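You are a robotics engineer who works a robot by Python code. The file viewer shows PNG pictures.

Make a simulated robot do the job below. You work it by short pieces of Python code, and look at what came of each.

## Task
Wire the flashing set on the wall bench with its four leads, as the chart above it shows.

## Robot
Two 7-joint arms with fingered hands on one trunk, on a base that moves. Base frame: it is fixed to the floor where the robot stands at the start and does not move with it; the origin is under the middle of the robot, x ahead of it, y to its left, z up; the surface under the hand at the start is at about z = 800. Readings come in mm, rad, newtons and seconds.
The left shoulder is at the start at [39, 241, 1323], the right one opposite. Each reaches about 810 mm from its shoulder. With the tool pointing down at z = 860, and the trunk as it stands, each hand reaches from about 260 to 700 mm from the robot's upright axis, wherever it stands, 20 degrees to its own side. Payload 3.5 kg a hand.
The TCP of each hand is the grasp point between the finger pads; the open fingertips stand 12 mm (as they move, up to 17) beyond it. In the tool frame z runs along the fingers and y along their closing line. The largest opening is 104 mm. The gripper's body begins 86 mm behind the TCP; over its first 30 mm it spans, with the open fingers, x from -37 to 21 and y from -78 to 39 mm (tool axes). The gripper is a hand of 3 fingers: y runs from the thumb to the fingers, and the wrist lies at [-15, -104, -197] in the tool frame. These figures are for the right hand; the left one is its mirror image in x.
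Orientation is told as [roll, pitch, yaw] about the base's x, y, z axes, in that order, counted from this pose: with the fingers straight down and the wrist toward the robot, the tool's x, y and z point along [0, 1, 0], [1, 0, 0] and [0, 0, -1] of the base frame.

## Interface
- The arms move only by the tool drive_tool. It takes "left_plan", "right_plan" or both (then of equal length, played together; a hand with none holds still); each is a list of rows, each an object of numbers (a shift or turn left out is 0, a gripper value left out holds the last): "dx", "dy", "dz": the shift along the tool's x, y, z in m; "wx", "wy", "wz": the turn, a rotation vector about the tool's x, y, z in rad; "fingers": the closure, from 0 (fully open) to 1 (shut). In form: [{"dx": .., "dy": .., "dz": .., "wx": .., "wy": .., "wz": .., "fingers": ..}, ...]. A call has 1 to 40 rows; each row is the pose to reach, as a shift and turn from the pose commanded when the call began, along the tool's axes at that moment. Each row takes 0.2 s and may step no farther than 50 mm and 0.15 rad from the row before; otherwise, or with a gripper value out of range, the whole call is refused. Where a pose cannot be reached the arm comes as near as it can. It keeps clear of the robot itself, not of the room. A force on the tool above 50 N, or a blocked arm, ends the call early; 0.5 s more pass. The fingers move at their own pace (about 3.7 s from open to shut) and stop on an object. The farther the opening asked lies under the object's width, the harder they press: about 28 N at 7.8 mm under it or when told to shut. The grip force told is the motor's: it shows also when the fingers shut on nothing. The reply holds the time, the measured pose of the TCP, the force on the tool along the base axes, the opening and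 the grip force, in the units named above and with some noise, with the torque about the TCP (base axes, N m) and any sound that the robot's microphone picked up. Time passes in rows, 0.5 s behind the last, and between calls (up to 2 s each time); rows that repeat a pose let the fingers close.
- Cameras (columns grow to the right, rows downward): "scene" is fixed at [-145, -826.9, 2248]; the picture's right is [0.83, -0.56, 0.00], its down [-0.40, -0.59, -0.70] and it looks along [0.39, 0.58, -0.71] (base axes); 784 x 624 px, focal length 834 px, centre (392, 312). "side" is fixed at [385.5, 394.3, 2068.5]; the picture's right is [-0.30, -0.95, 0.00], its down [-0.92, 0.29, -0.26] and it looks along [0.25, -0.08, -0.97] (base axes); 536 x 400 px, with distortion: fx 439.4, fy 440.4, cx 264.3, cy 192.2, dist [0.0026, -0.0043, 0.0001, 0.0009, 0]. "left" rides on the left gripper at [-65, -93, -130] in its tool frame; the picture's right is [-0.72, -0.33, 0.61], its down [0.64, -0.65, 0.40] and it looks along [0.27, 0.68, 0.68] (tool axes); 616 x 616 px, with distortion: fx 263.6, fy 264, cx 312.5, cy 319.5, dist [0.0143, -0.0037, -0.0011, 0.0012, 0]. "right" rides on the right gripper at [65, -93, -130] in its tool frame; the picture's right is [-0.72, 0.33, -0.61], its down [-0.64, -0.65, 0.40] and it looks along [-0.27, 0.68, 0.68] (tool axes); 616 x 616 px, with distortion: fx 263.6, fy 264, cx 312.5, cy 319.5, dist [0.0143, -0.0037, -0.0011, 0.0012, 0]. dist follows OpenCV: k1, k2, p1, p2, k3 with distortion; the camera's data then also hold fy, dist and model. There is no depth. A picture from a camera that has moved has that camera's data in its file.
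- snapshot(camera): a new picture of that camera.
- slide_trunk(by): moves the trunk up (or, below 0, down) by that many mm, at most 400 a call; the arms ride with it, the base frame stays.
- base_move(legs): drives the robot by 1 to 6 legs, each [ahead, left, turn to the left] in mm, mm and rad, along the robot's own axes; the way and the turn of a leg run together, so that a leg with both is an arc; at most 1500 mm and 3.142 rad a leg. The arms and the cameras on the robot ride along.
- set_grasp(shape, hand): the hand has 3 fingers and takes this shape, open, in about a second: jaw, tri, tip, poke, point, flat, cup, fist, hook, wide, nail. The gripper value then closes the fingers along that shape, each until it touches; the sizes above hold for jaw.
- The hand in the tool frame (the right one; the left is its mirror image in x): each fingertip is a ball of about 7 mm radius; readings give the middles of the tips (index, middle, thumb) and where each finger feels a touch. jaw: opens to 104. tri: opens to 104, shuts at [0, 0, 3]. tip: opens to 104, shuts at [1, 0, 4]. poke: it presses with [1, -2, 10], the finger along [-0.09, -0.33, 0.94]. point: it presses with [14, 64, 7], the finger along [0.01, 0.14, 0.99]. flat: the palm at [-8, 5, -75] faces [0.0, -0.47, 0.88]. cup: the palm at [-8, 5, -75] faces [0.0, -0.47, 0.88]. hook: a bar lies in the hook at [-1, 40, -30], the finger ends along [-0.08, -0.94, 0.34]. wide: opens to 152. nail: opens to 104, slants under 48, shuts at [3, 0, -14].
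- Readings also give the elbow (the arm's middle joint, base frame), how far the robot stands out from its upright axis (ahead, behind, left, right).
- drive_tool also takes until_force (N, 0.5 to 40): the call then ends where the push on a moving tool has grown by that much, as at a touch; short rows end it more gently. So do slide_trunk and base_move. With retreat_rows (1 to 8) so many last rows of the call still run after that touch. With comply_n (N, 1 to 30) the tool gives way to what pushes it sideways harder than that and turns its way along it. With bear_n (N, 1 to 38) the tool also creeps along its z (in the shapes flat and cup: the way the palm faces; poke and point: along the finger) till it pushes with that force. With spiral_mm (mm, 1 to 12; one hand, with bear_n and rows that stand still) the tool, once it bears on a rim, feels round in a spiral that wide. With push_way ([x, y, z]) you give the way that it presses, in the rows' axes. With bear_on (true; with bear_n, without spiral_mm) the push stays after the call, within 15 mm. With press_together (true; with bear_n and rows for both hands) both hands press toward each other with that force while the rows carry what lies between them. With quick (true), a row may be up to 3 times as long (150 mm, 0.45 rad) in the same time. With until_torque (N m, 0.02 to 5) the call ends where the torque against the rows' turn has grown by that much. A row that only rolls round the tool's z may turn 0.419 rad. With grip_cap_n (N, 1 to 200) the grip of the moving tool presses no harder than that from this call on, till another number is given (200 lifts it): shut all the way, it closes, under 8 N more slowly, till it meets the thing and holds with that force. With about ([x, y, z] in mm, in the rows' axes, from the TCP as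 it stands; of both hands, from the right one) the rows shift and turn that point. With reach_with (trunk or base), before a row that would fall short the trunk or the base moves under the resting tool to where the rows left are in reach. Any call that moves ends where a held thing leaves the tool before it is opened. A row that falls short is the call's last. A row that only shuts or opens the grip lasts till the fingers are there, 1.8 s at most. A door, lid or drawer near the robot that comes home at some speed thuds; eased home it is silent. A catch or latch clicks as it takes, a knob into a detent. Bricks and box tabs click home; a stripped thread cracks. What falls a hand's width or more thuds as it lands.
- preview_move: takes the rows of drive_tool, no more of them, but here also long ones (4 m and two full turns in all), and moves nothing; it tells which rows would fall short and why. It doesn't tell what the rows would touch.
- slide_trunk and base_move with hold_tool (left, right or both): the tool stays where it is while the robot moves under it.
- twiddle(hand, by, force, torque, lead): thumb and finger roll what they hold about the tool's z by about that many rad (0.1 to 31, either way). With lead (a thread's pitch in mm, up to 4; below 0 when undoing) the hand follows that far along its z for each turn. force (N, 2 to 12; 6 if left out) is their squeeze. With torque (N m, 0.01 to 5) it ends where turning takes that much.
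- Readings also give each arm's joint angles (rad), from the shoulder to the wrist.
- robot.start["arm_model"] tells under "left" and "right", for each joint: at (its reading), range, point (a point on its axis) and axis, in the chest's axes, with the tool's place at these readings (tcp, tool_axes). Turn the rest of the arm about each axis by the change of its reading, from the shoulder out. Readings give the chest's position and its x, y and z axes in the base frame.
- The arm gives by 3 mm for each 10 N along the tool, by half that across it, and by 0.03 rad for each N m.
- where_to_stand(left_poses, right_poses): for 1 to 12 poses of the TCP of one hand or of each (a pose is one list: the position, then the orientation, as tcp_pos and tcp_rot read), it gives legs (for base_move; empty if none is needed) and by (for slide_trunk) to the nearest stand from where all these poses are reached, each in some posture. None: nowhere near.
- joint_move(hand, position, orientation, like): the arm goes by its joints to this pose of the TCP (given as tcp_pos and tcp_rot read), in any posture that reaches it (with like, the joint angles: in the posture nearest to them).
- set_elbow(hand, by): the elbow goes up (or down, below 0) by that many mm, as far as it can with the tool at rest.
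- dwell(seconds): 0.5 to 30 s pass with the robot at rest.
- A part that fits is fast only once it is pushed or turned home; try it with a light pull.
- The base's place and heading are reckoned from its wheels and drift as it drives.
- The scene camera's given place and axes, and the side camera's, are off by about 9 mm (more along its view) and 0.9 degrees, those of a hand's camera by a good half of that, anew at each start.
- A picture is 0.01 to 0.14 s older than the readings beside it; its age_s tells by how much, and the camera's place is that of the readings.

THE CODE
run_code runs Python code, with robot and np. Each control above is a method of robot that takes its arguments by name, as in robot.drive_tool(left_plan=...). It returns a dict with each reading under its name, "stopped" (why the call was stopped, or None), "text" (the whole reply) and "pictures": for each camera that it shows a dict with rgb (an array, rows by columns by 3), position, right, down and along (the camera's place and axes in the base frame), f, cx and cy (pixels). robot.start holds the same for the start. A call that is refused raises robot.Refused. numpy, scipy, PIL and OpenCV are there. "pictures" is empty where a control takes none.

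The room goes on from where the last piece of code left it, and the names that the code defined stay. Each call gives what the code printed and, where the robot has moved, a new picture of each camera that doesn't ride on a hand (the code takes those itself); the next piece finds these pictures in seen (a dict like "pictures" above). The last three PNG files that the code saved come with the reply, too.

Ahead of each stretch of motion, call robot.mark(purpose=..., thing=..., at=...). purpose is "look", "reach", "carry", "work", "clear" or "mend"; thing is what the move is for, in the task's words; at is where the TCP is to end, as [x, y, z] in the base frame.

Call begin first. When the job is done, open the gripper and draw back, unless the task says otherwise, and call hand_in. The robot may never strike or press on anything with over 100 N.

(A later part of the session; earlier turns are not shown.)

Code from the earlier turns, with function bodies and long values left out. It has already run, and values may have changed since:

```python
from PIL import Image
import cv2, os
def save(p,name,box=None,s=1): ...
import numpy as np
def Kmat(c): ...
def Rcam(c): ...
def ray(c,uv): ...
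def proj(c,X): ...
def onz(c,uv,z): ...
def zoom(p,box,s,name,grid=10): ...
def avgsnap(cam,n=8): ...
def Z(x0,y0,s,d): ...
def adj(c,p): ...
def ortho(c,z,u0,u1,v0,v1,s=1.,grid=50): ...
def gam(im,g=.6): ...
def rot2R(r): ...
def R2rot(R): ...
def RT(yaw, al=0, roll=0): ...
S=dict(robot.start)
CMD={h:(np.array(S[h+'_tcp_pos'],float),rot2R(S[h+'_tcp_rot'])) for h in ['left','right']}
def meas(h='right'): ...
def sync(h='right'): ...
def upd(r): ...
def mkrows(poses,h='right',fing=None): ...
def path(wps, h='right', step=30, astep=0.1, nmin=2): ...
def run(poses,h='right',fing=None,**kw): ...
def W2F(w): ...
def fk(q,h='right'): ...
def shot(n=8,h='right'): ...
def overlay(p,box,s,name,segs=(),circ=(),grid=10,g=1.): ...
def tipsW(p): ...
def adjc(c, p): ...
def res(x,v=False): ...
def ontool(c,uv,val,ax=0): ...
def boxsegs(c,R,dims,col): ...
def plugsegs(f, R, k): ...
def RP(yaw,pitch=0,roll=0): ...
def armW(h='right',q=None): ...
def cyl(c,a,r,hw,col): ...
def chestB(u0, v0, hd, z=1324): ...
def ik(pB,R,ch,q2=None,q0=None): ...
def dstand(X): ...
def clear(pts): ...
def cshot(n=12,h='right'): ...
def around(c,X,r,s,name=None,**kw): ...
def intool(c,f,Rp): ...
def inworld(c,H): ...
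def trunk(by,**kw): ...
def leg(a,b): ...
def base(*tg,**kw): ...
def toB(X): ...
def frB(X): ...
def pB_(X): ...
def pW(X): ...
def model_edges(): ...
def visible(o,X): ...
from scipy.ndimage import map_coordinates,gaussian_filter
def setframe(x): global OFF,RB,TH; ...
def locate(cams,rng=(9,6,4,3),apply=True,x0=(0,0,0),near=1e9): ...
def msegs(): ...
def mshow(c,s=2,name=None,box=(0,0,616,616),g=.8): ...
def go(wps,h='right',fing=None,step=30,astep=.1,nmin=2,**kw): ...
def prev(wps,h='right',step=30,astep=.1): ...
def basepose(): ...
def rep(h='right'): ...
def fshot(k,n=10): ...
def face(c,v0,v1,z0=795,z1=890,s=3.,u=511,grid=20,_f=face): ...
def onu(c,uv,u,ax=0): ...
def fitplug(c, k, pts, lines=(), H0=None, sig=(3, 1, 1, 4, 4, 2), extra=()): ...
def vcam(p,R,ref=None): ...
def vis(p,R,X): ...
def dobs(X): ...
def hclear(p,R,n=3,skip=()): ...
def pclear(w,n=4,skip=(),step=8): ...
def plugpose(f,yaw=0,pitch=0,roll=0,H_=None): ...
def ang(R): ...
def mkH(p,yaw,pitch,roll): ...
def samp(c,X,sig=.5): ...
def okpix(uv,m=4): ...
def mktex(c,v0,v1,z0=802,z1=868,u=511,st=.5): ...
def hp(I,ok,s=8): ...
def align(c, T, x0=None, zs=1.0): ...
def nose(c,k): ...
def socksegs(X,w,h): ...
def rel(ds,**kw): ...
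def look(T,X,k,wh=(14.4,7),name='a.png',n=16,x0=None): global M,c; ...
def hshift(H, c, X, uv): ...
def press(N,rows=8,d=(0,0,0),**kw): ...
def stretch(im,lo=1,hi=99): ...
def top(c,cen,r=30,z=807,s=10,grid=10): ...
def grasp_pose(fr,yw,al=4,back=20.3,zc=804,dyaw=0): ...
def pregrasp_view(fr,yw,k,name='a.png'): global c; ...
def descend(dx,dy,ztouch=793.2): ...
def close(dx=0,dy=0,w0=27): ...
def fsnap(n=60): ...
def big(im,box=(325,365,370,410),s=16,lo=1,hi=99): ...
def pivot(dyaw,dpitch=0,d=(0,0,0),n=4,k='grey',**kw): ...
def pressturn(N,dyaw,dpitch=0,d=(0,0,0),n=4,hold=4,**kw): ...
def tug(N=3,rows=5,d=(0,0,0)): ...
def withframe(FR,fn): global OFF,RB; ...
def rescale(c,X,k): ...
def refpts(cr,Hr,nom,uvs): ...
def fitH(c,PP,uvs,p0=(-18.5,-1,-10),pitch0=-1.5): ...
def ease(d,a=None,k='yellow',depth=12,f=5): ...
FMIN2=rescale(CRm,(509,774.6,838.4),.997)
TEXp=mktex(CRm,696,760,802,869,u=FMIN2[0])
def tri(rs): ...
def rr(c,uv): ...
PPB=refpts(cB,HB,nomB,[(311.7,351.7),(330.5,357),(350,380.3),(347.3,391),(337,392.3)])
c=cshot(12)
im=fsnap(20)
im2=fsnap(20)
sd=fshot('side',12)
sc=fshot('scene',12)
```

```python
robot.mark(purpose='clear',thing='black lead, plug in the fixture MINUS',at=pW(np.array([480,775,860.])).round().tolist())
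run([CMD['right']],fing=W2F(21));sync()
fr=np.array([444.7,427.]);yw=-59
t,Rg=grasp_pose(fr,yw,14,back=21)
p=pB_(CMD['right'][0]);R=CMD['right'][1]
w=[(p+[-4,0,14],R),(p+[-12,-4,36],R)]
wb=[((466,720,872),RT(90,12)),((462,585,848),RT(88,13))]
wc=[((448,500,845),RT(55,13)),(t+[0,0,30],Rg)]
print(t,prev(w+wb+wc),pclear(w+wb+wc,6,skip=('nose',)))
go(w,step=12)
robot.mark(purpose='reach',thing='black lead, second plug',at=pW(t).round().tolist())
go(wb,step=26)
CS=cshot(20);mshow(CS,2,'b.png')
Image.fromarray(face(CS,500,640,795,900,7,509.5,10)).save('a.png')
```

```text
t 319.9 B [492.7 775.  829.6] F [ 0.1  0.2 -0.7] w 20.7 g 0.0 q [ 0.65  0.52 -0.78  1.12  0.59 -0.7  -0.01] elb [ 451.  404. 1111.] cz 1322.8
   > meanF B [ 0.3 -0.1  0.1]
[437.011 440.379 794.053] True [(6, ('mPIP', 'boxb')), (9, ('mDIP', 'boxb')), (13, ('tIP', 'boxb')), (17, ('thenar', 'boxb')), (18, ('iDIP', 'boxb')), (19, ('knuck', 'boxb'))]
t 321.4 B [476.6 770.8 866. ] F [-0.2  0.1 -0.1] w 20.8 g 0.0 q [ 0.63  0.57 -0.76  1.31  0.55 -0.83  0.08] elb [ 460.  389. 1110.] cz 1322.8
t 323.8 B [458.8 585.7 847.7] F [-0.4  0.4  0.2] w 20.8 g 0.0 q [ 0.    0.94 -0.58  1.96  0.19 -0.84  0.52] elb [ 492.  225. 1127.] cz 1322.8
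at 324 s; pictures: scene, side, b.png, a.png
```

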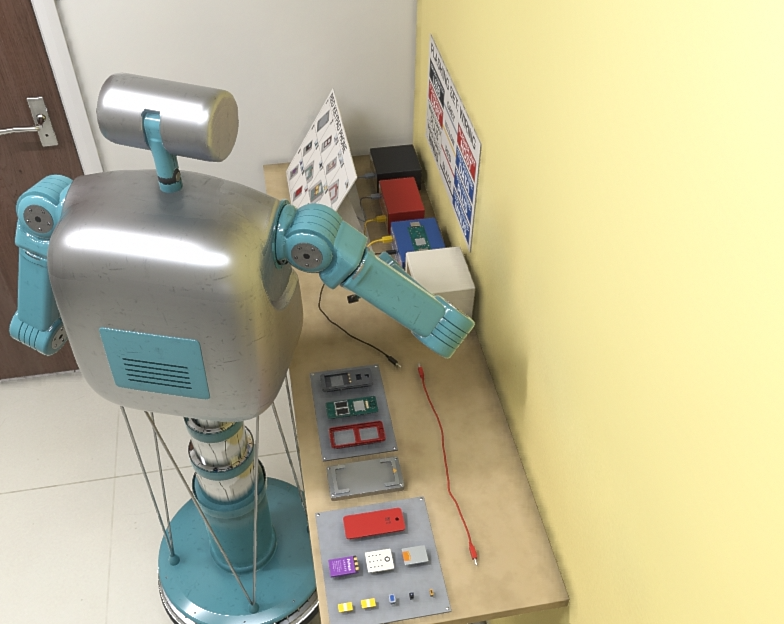

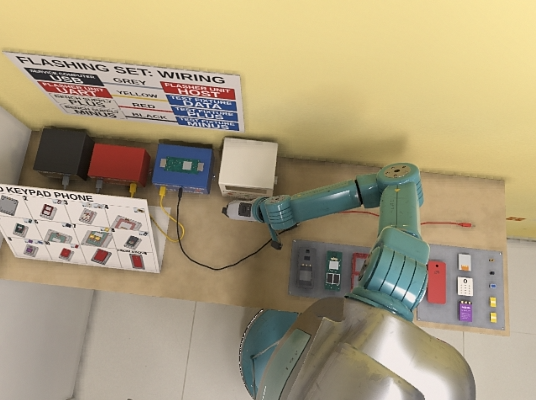

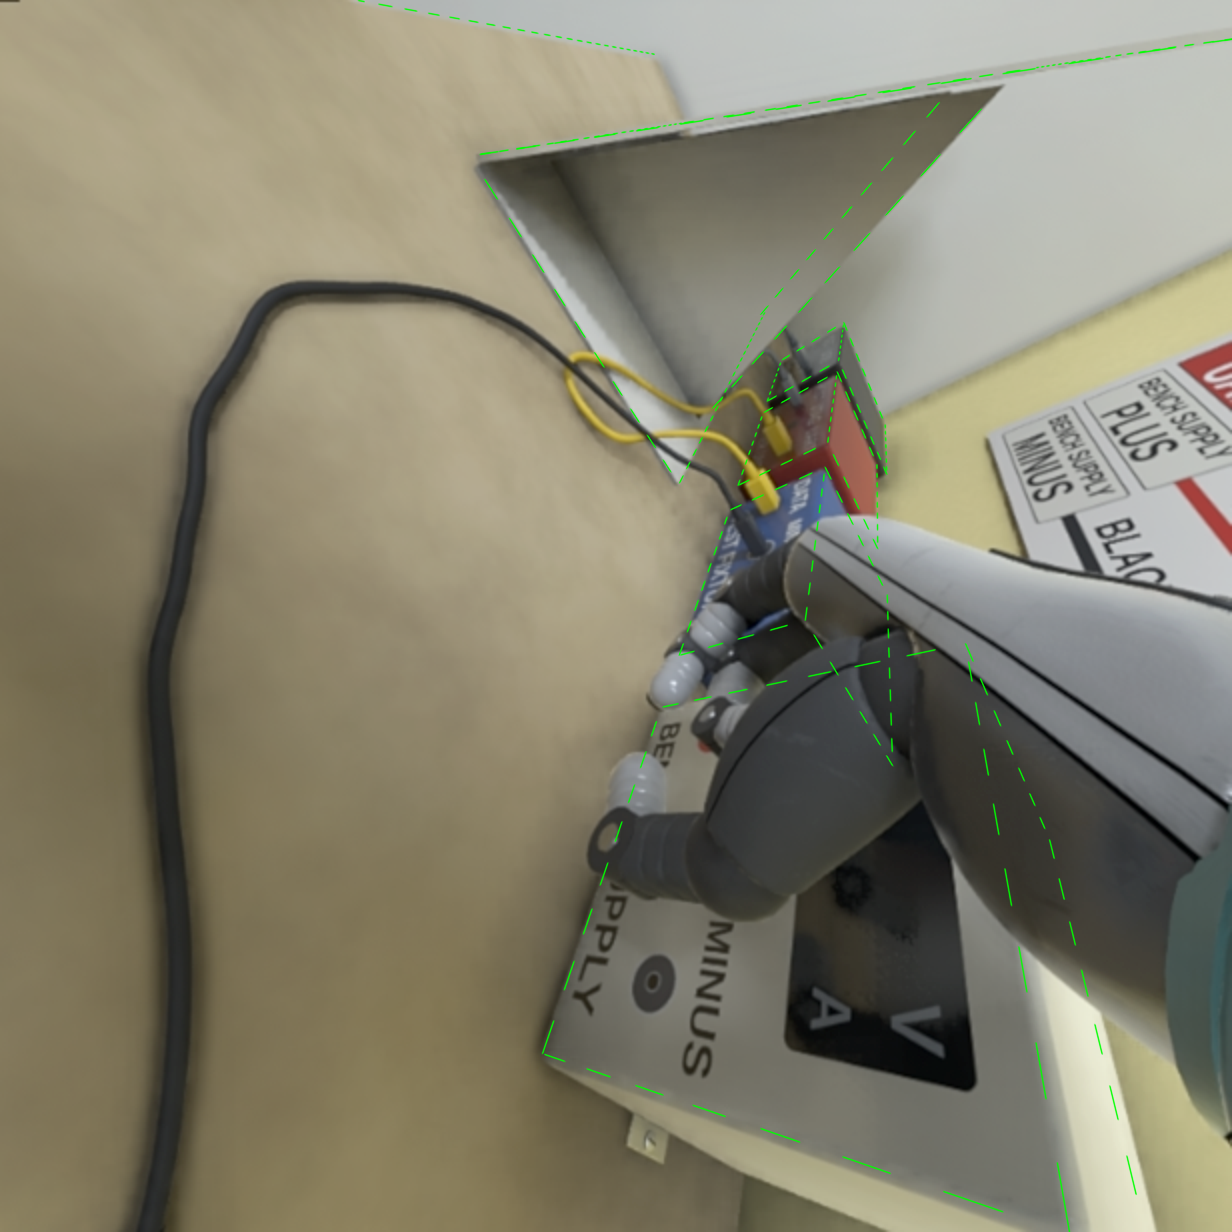

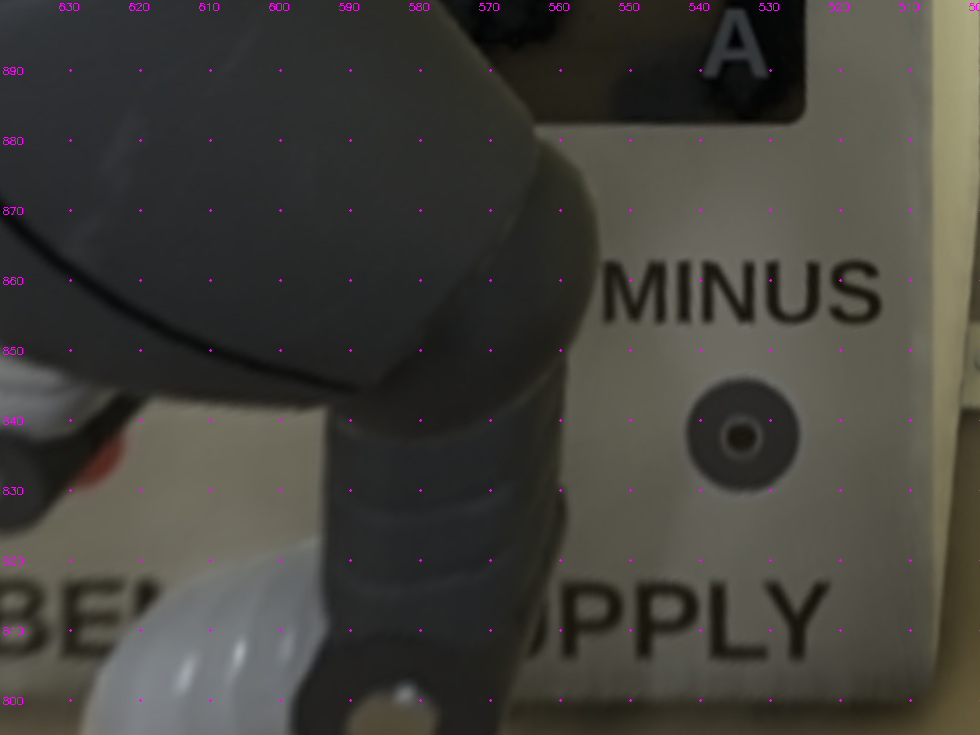

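```python
TEXm=mktex(CS,504,566,802,905,u=508.7);SMIN=onu(CS,proj(CS,pW(np.array([509.5,533.95,838.0]))),508.7);print(SMIN)
go([wc[0],(t+[0,0,32],Rg),(t+[0,0,14],Rg)],step=22,astep=.1)
pregrasp_view(fr,yw,'banana');mshow(c,2,'b.png')
Image.fromarray(top(c,(440,435),30,805,12)).save('c.png')
```

```text
[508.7   533.738 838.629]
t 326.7 B [435.1 440.5 807.2] F [-0.5  0.1  0.3] w 20.8 g 0.1 q [-0.42  0.57 -0.39  2.06 -0.4  -1.42  1.27] elb [ 378.  149. 1078.] cz 1323.2
tcp [434.  441.9 805.5] plug in tool [-17.629   1.329   5.1  ]
at 327 s; pictures: scene, side, a.png, b.png, c.png
```

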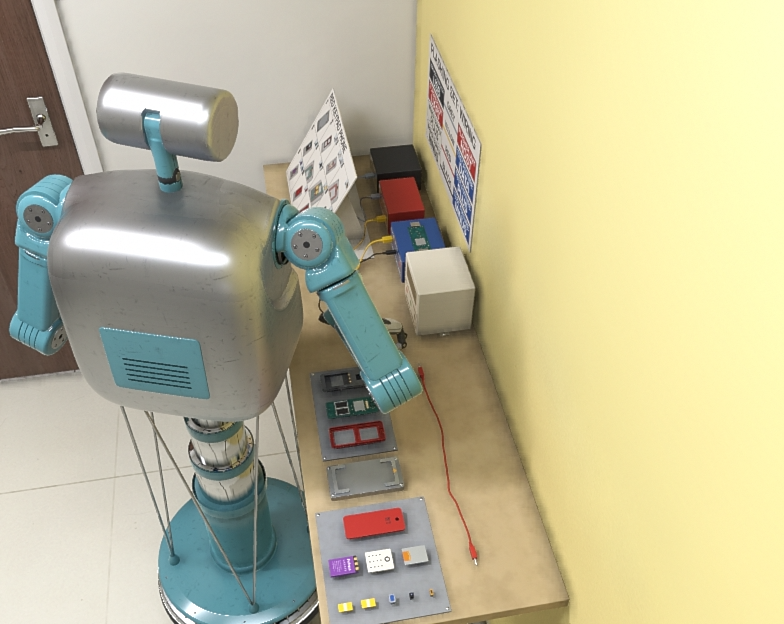

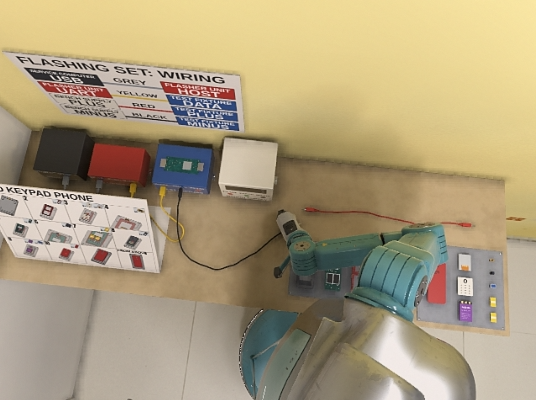

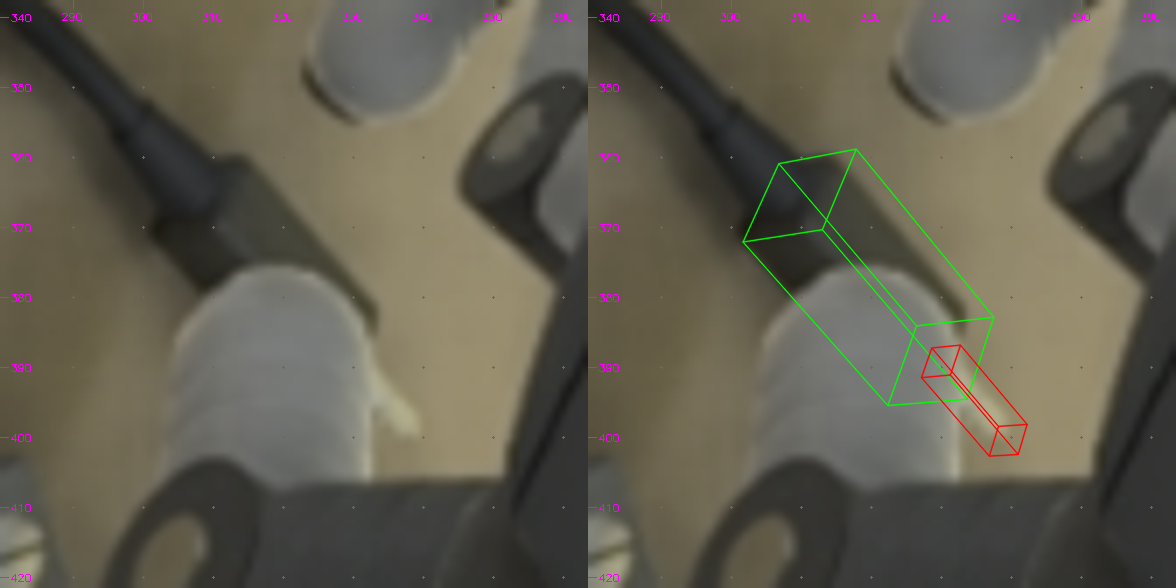

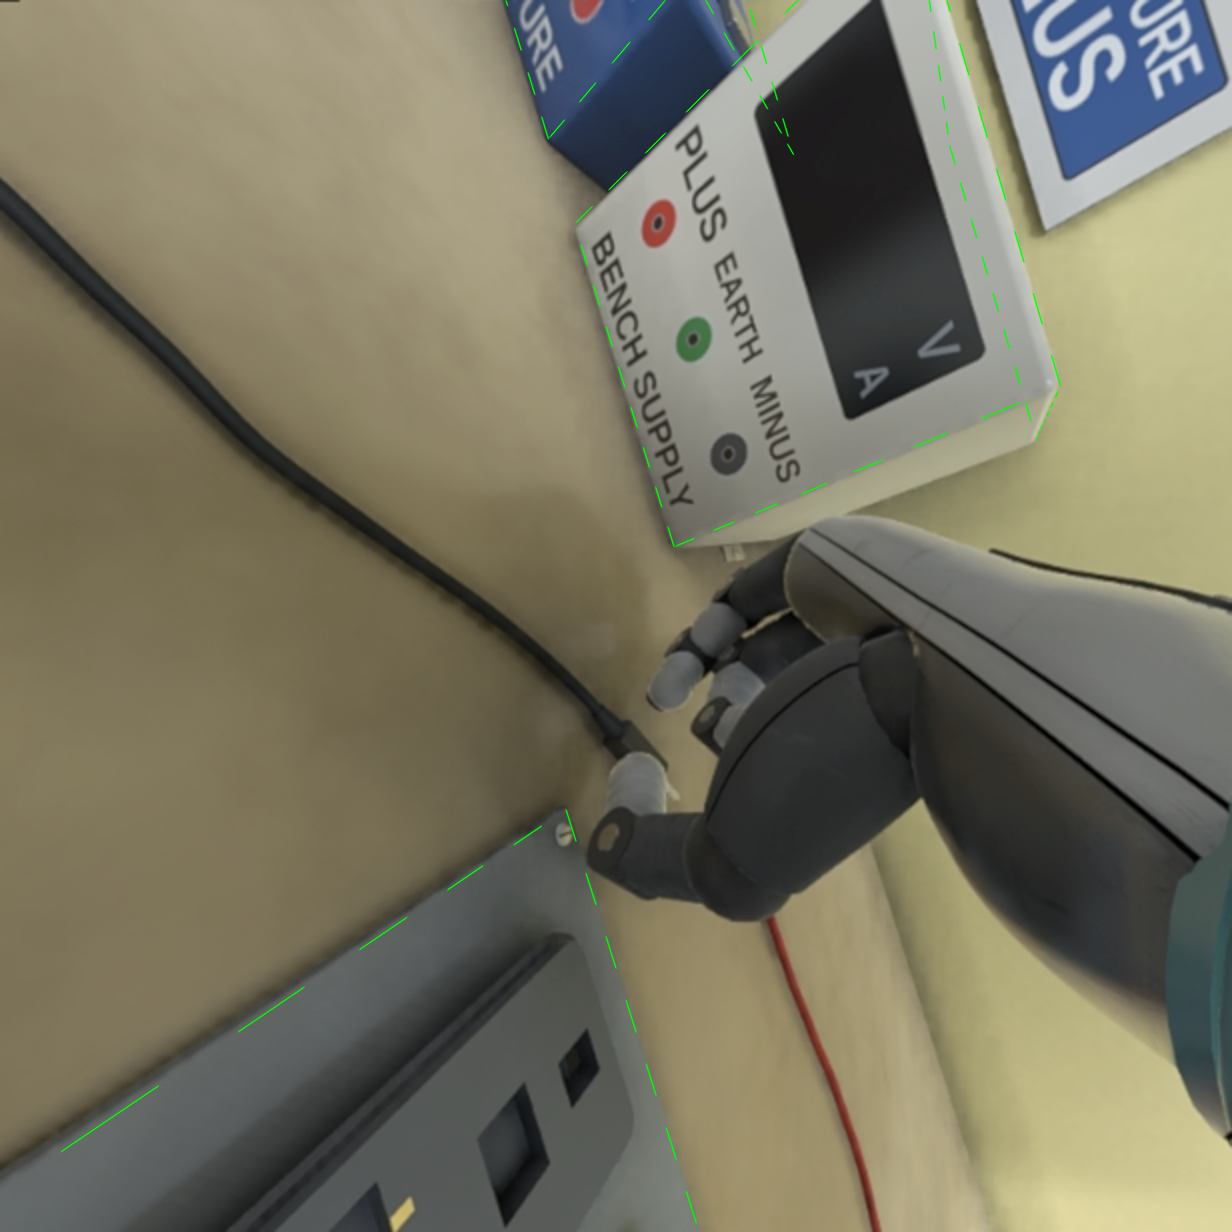

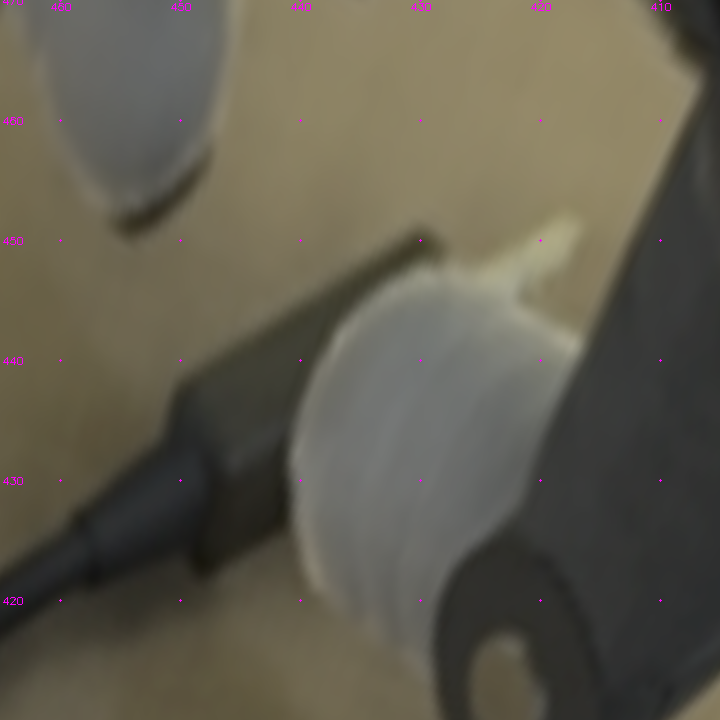

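```python
CF=c;fr=np.array([444,428.3]);yw=-57.4
descend(0,2.0,794.7)
pregrasp_view(fr,yw,'banana');cB2=c
```

```text
t 329.1 B [435.7 442.1 795.9] F [0.1 0.6 0.9] w 20.4 g 0.1 q [-0.4   0.56 -0.39  2.01 -0.42 -1.39  1.29] elb [ 377.  150. 1075.] cz 1322.4
   > right_touch: [[6.4, 12.7, -6.4], -, -]
   > stopped in row 9 (right hand): the force on the tool changed by as much as was asked; the commanded pose now lies on the row's line, as far along as the tool got
tcp [435.7 443.1 793.8] plug in tool [-19.08   -0.569  -6.613]
at 329 s; pictures: scene, side, a.png
```

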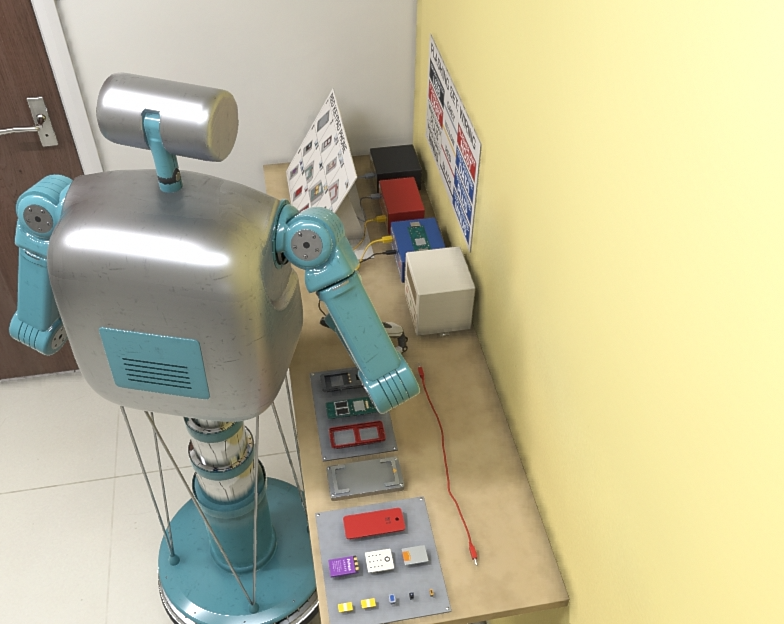

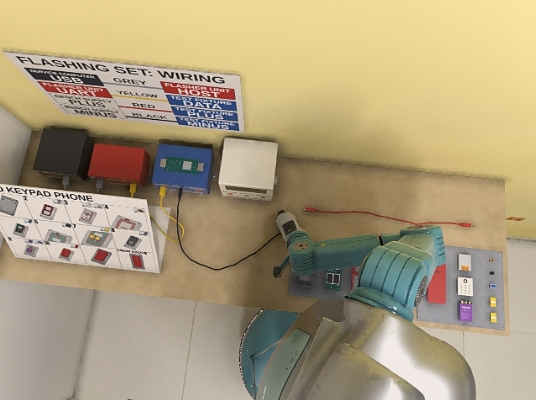

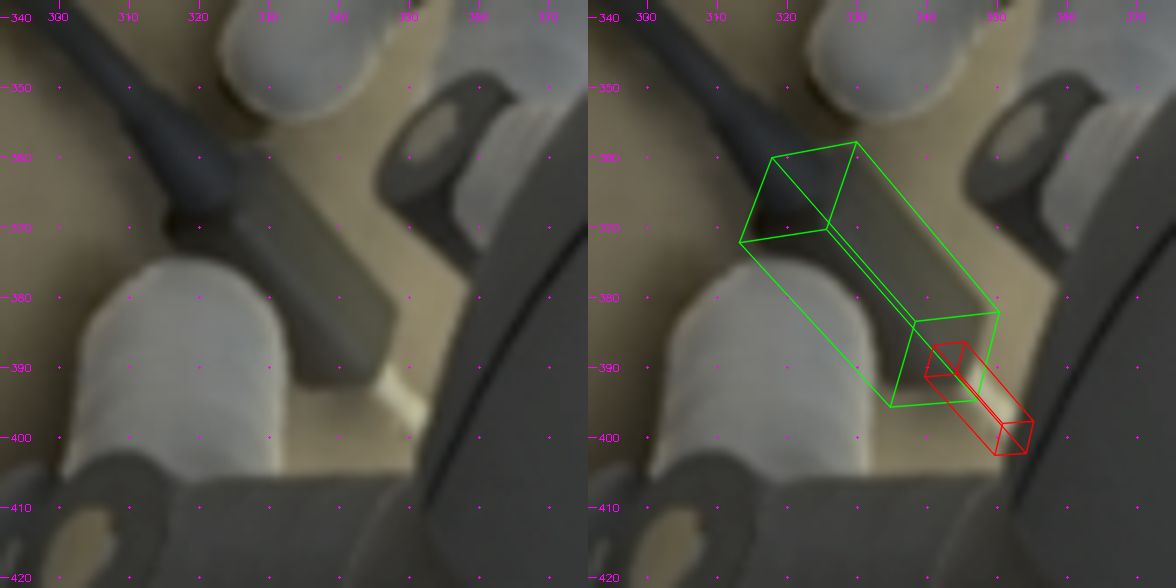

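```python
close(0,0.5)
robot.mark(purpose='carry',thing='black lead, second plug, to the supply MINUS',at=pW(np.array([488,535,830.])).round().tolist())
pB=pB_(CMD['right'][0]); go([(pB+[0,0,12],Rg),(pB+[0,10,30],RT(38,14)),((445,490,832),RT(65,14))],step=8,astep=.08,grip_cap_n=20); sync()
c=cshot(16);CG=c
Image.fromarray(np.hstack([overlay(x,(300,340,365,405),10,None,(),g=.6,grid=5) for x in (cB2,c)])).save('a.png');mshow(c,2,'b.png');
```

```text
t 331.4 B [436.  442.7 793.9] F [0.7 0.4 4. ] w 6.7 g 4.7 q [-0.4   0.56 -0.39  2.01 -0.41 -1.39  1.29] elb [ 377.  150. 1075.] cz 1322.4
   > meanF B [0.6 0.2 2.8]
   > right_touch: [[4.0, 6.6, -10.0], -, [2.8, -6.8, -14.7]]
t 334.2 B [446.  488.8 832.7] F [ 0.4 -0.1 -0.9] w 4.8 g 8.9 q [-0.36  0.86 -0.45  2.12 -0.21 -1.08  0.98] elb [ 453.  159. 1123.] cz 1322.1
   > right_touch: [[0.9, 2.8, -10.2], -, [1.1, -7.3, -11.6]]
at 334 s; pictures: scene, side, a.png, b.png
```

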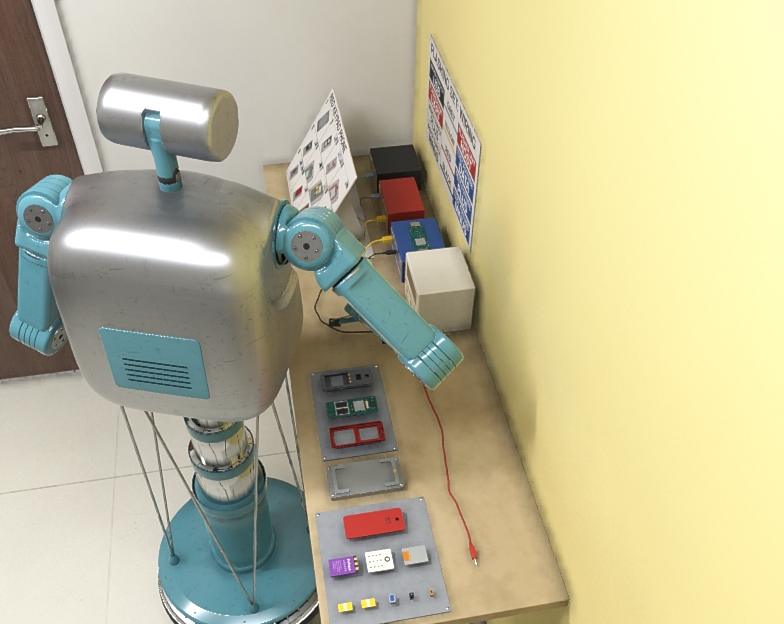

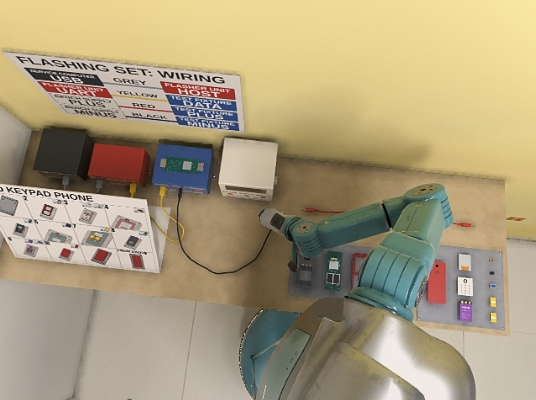

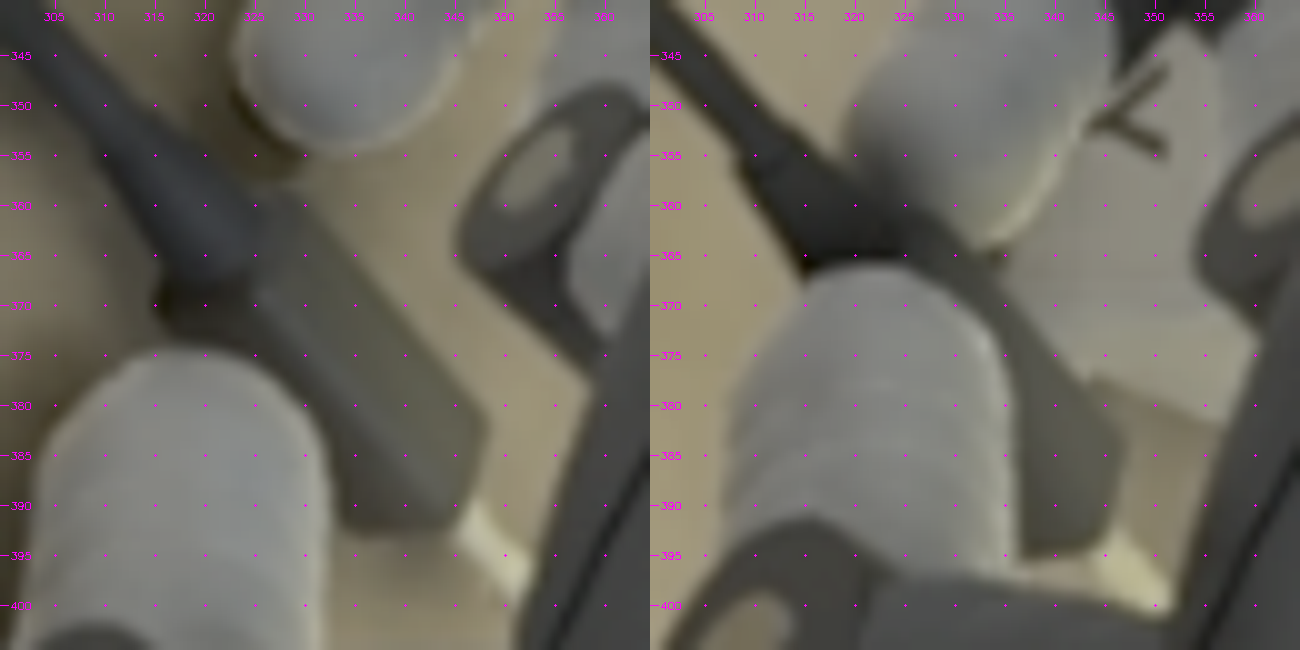

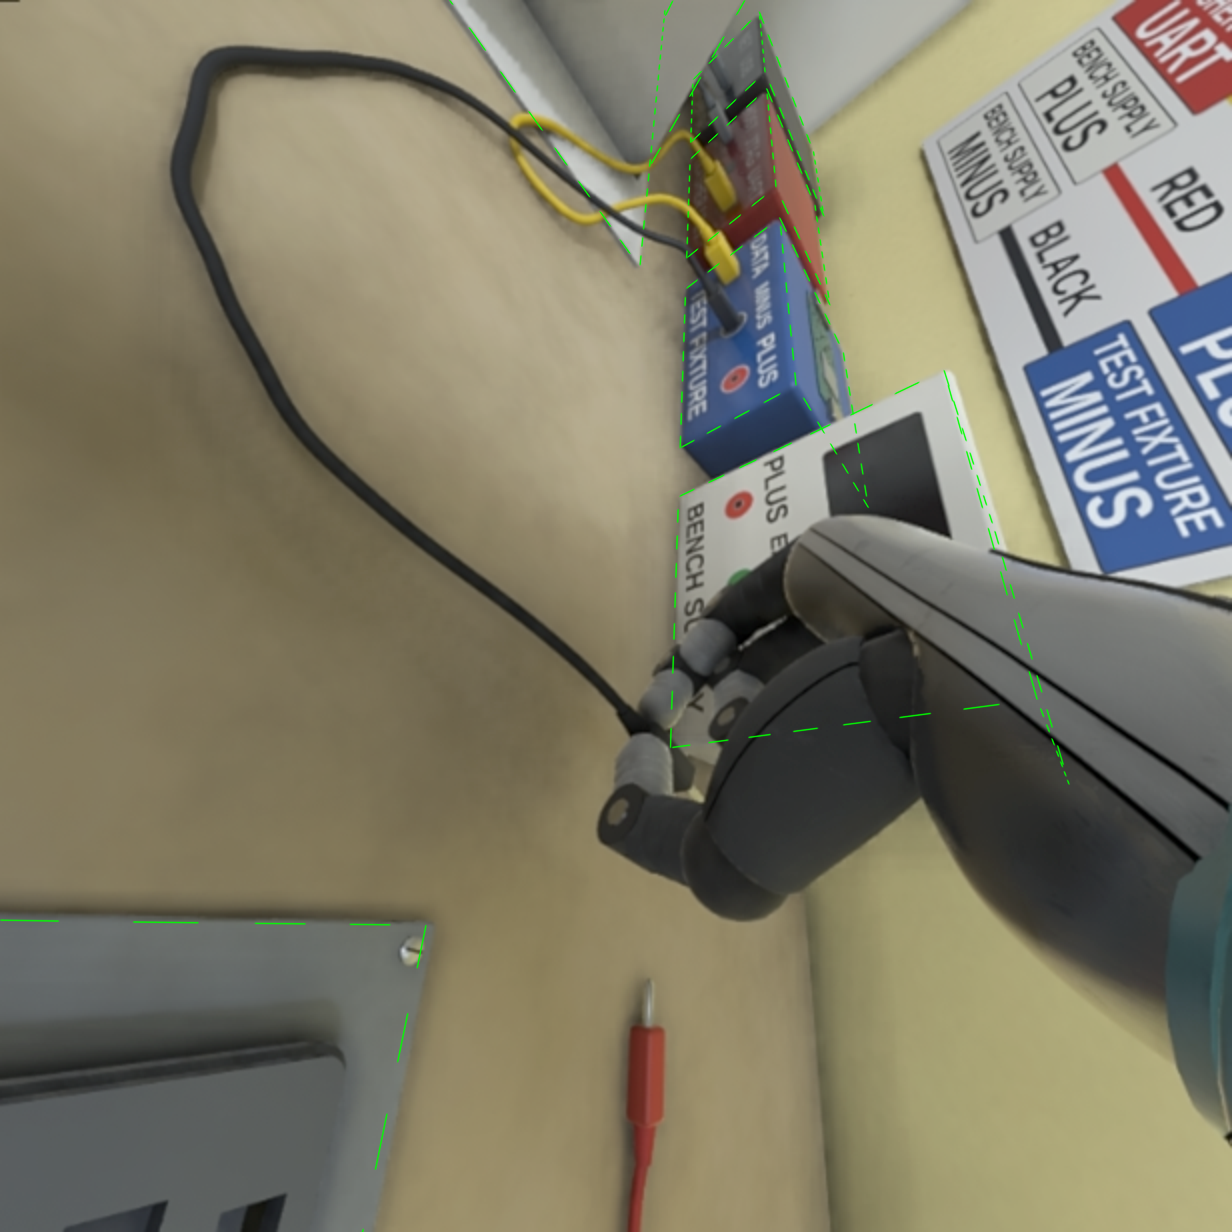

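```python
Hx=fitH(cB2,PPB,[(311.3,352.8),None,(348.5,381.5),(345.7,392),(335,393.3)],(-18.7,0,-6.6),10)
H=fitH(c,PPB,[(310.8,354.2),None,(347.3,383.5),(344.7,393.8),None],(-18.7,-1.6,-6.6),10)
TEXf=mktex(CF,504,660,802,905,u=508.7);Mx=align(CS,TEXf)
# socket in the whole-face texture's coordinates
SMINf=SMIN-(Mx(SMIN)-SMIN);print(SMINf,onu(CF,(363.8,226.5),508.7))
SPLUSf=onu(CF,(328.6,111.2),508.7);print(SPLUSf)
p,R=plugpose(SMIN-[0,0,0]);print(p,hclear(p,R,6,('nose',)))
p,R=plugpose(SMIN-[13+7,0,0]);w=[(p+[-12,-14,2],RT(82,14)),(p,R)];print(prev(w),pclear(w))
```

```text
fit [ 0.4 -0.1  0.1  0.4 -0.9 -0.1] cost 0.3 [-18.344  -0.055  -6.482]
fit [ 0.6  0.   0.3  0.1 -0.  -0.2] cost 0.5 [-18.079  -1.586  -6.31 ]
align [-1.09 -0.68  2.29 -0.06  0.17 -0.05] ncc 0.895 area 6024.25
[509.88  534.434 836.282] [508.7   534.345 837.285]
[508.7   629.086 837.223]
[492.685 535.4   828.142] [(5, 'mPIP', 'boxw'), (7, 'knuck', 'boxw'), (8, 'palm', 'boxw'), (10, 'mDIP', 'boxw'), (16, 'iDIP', 'boxw'), (19, 'tIP', 'boxw')]
True [(9, ('nose', 'boxw')), (25, ('mPIP', 'boxw')), (27, ('knuck', 'boxw')), (28, ('palm', 'boxw'))]
at 334 s; pictures: scene, side
```

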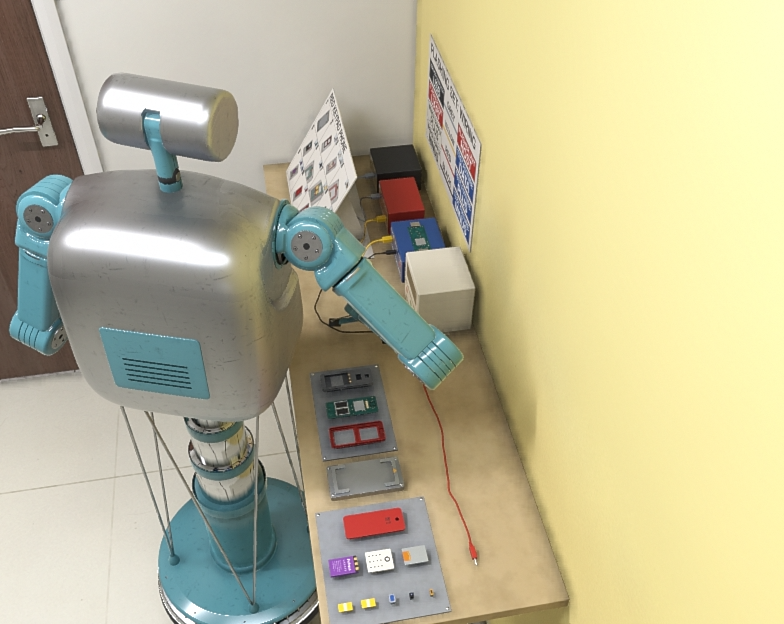

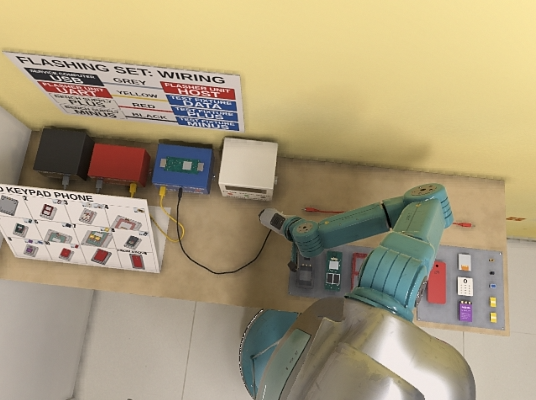

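```python
go(w,step=10,astep=.07)
c=cshot(20);mshow(c,2,'b.png')
Image.fromarray(np.vstack([face(x,500,660,797,870,8,508.7,10) for x in (CF,c)])).save('c.png')
Image.fromarray(np.hstack([overlay(x,(300,340,365,405),10,None,(),g=.6,grid=5) for x in (CG,c)])).save('a.png')
```

```text
t 336.5 B [472.2 535.9 827. ] F [0.6 0.7 0.3] w 5.3 g 9.0 q [-0.15  1.05 -0.58  1.95  0.06 -0.68  0.67] elb [ 500.  195. 1156.] cz 1322.1
   > right_touch: [[1.9, 3.0, -11.2], -, [3.0, -6.5, -13.0]]
at 337 s; pictures: scene, side, b.png, c.png, a.png
```

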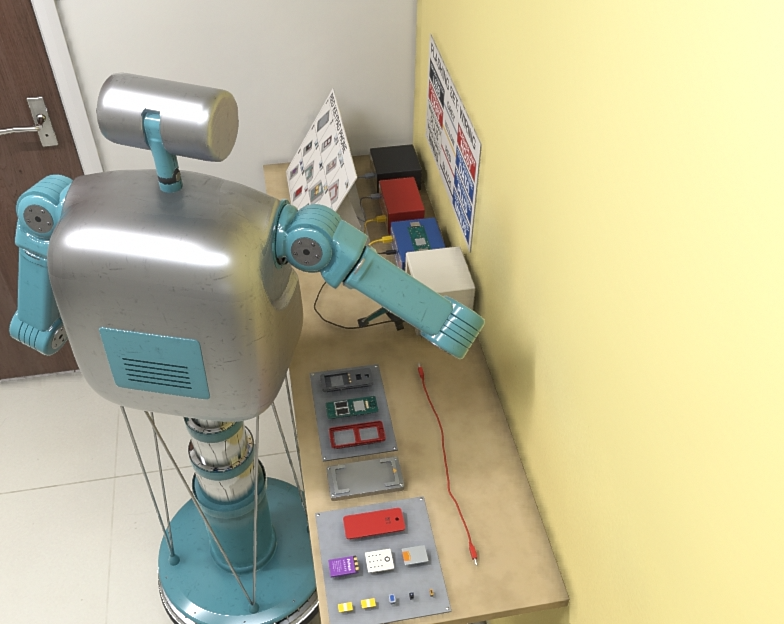

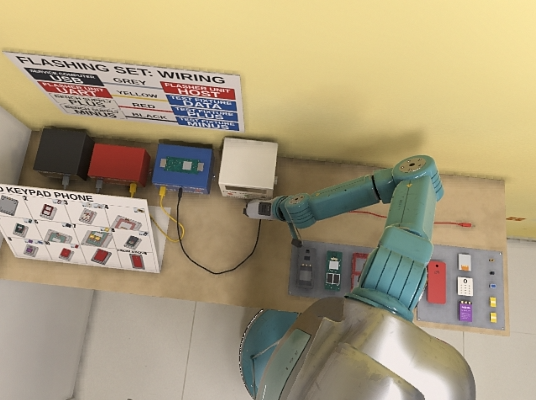

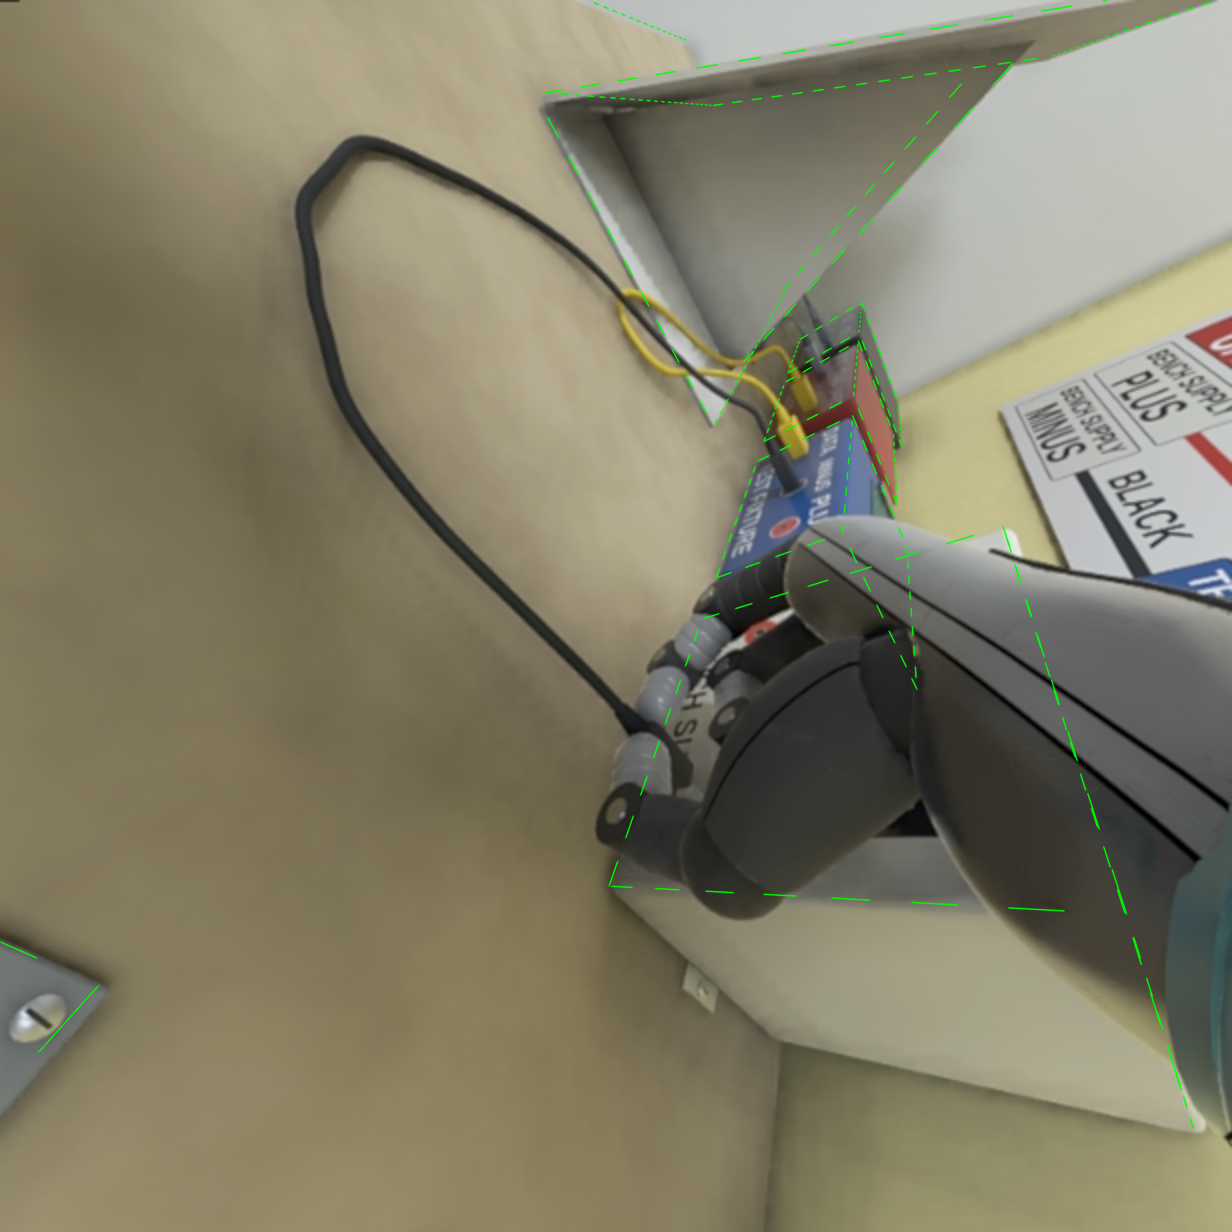

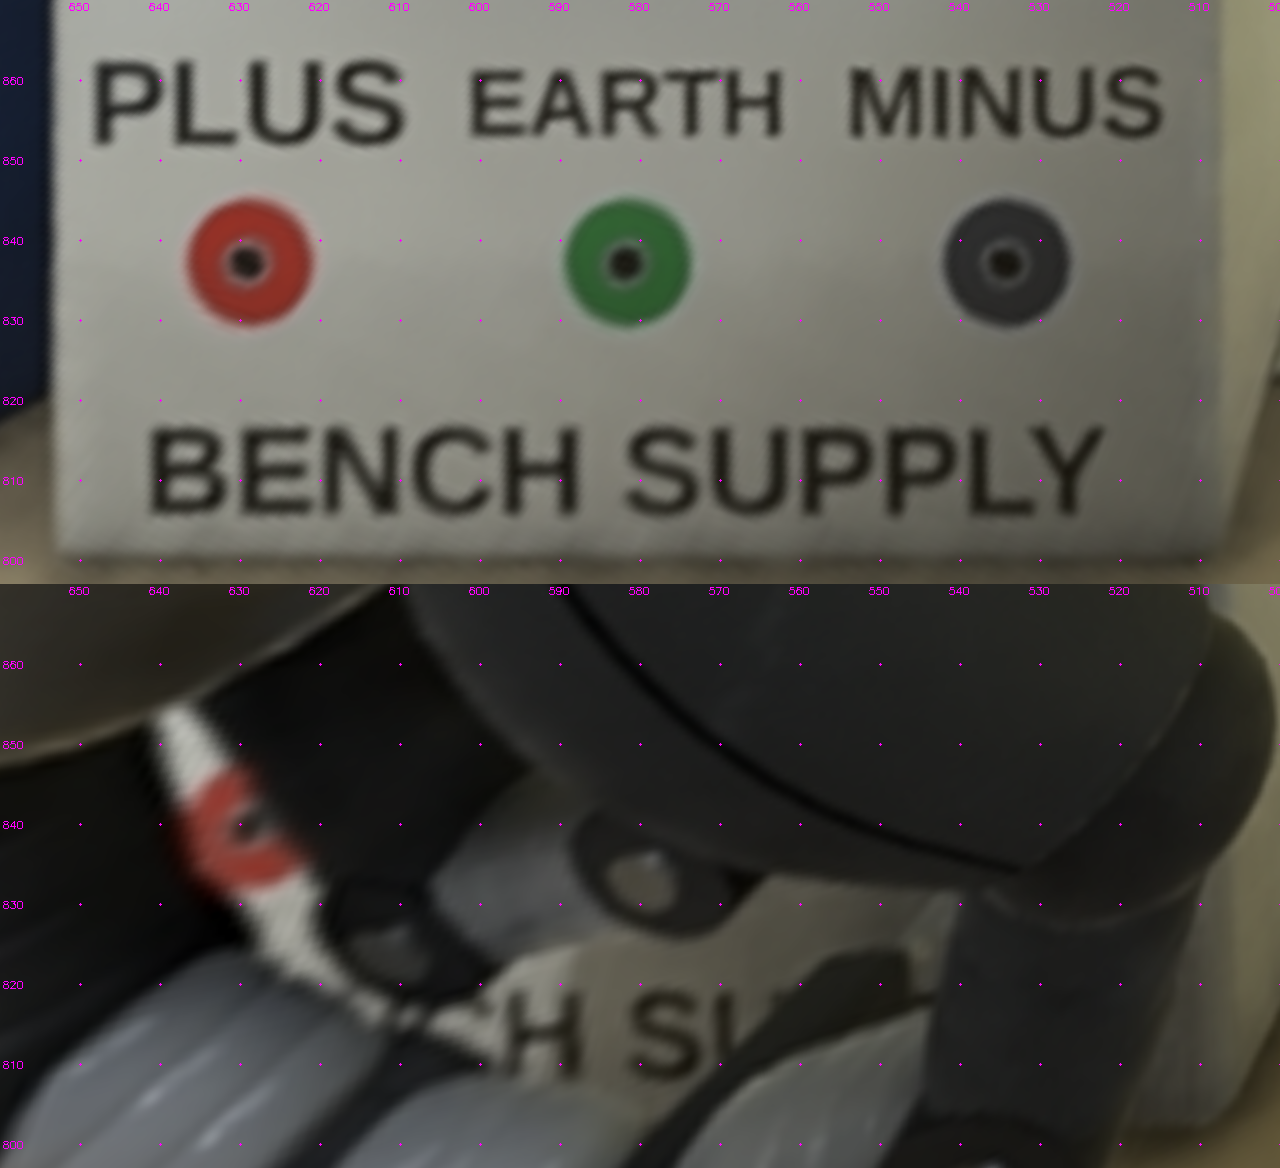

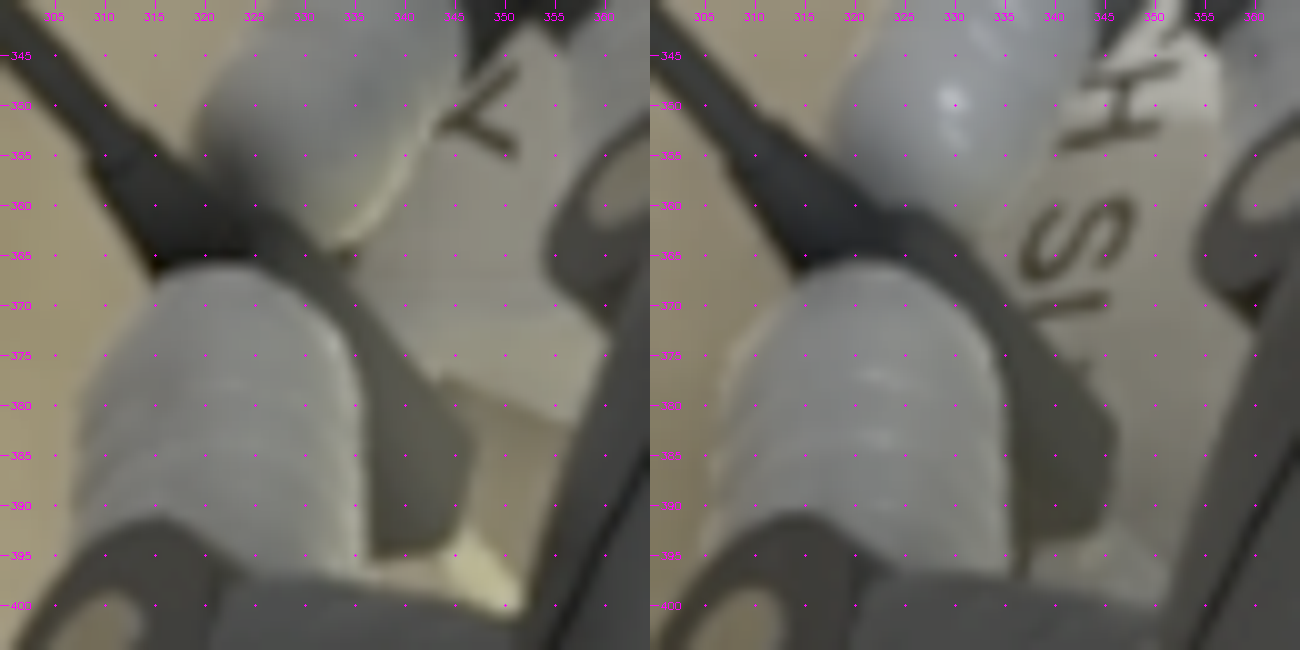

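```python
def prof(c,vs,zs,u=508.7):
    V,Z=np.meshgrid(vs,zs);I,uv=samp(c,pW(np.c_[np.full(V.size,u),V.ravel(),Z.ravel()]));return I.reshape(*V.shape,3).mean(2)
vs=np.arange(518,532,.1)
for nm,x in (('CF',CF),('CS',CS),('c',c)):
    o=[]
    for z in (890,896,902):
        I=prof(x,vs,np.arange(z-2,z+2,.5)).mean(0);g=np.gradient(gaussian_filter(I,3));o.append(round(vs[g.argmin()],1))
    print(nm,o)
def match(c0,c1,v0,v1,z0,z1,r=4,st=.1):
    A=prof(c1,np.arange(v0,v1,st),np.arange(z0,z1,st)).astype(np.float32);B=prof(c0,np.arange(v0-r,v1+r,st),np.arange(z0-r,z1+r,st)).astype(np.float32)
    m=cv2.matchTemplate(B,A,cv2.TM_CCOEFF_NORMED);j=np.unravel_index(m.argmax(),m.shape);return round(r-j[1]*st,2),round(r-j[0]*st,2),round(float(m.max()),2)
print('S',match(CF,c,570,590,809,822),'ring',match(CF,c,624,635,832,841))
Image.fromarray(np.hstack([face(x,495,560,797,940,6,508.7,10) for x in (CF,CS,c)])).save('c.png')
H=fitH(c,PPB,[(310,353.6),None,(346.4,382),(344.2,392.6),(334,394)],(-18.1,-1.3,-6.4),10);print(nose(c,'banana'),pB_(c['position']),pB_(CS['position']),pB_(CF['position']))
```

```text
CF [np.float64(525.7), np.float64(525.7), np.float64(525.6)]
CS [np.float64(524.9), np.float64(525.0), np.float64(525.0)]
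c [np.float64(525.0), np.float64(525.3), np.float64(525.3)]
S (np.float64(-0.3), np.float64(2.5), 0.94) ring (np.float64(-4.0), np.float64(4.0), 0.23)
fit [ 0.6  0.2  0.1  1.  -0.1 -0.7] cost 1.1 [-17.45   -1.08   -6.298]
(array([500.693, 534.697, 837.106]), array([ 0.615, -0.012, -0.548])) [371.898 441.95  935.627] [356.386 493.456 958.324] [301.657 477.899 914.626]
at 337 s; pictures: c.png
```

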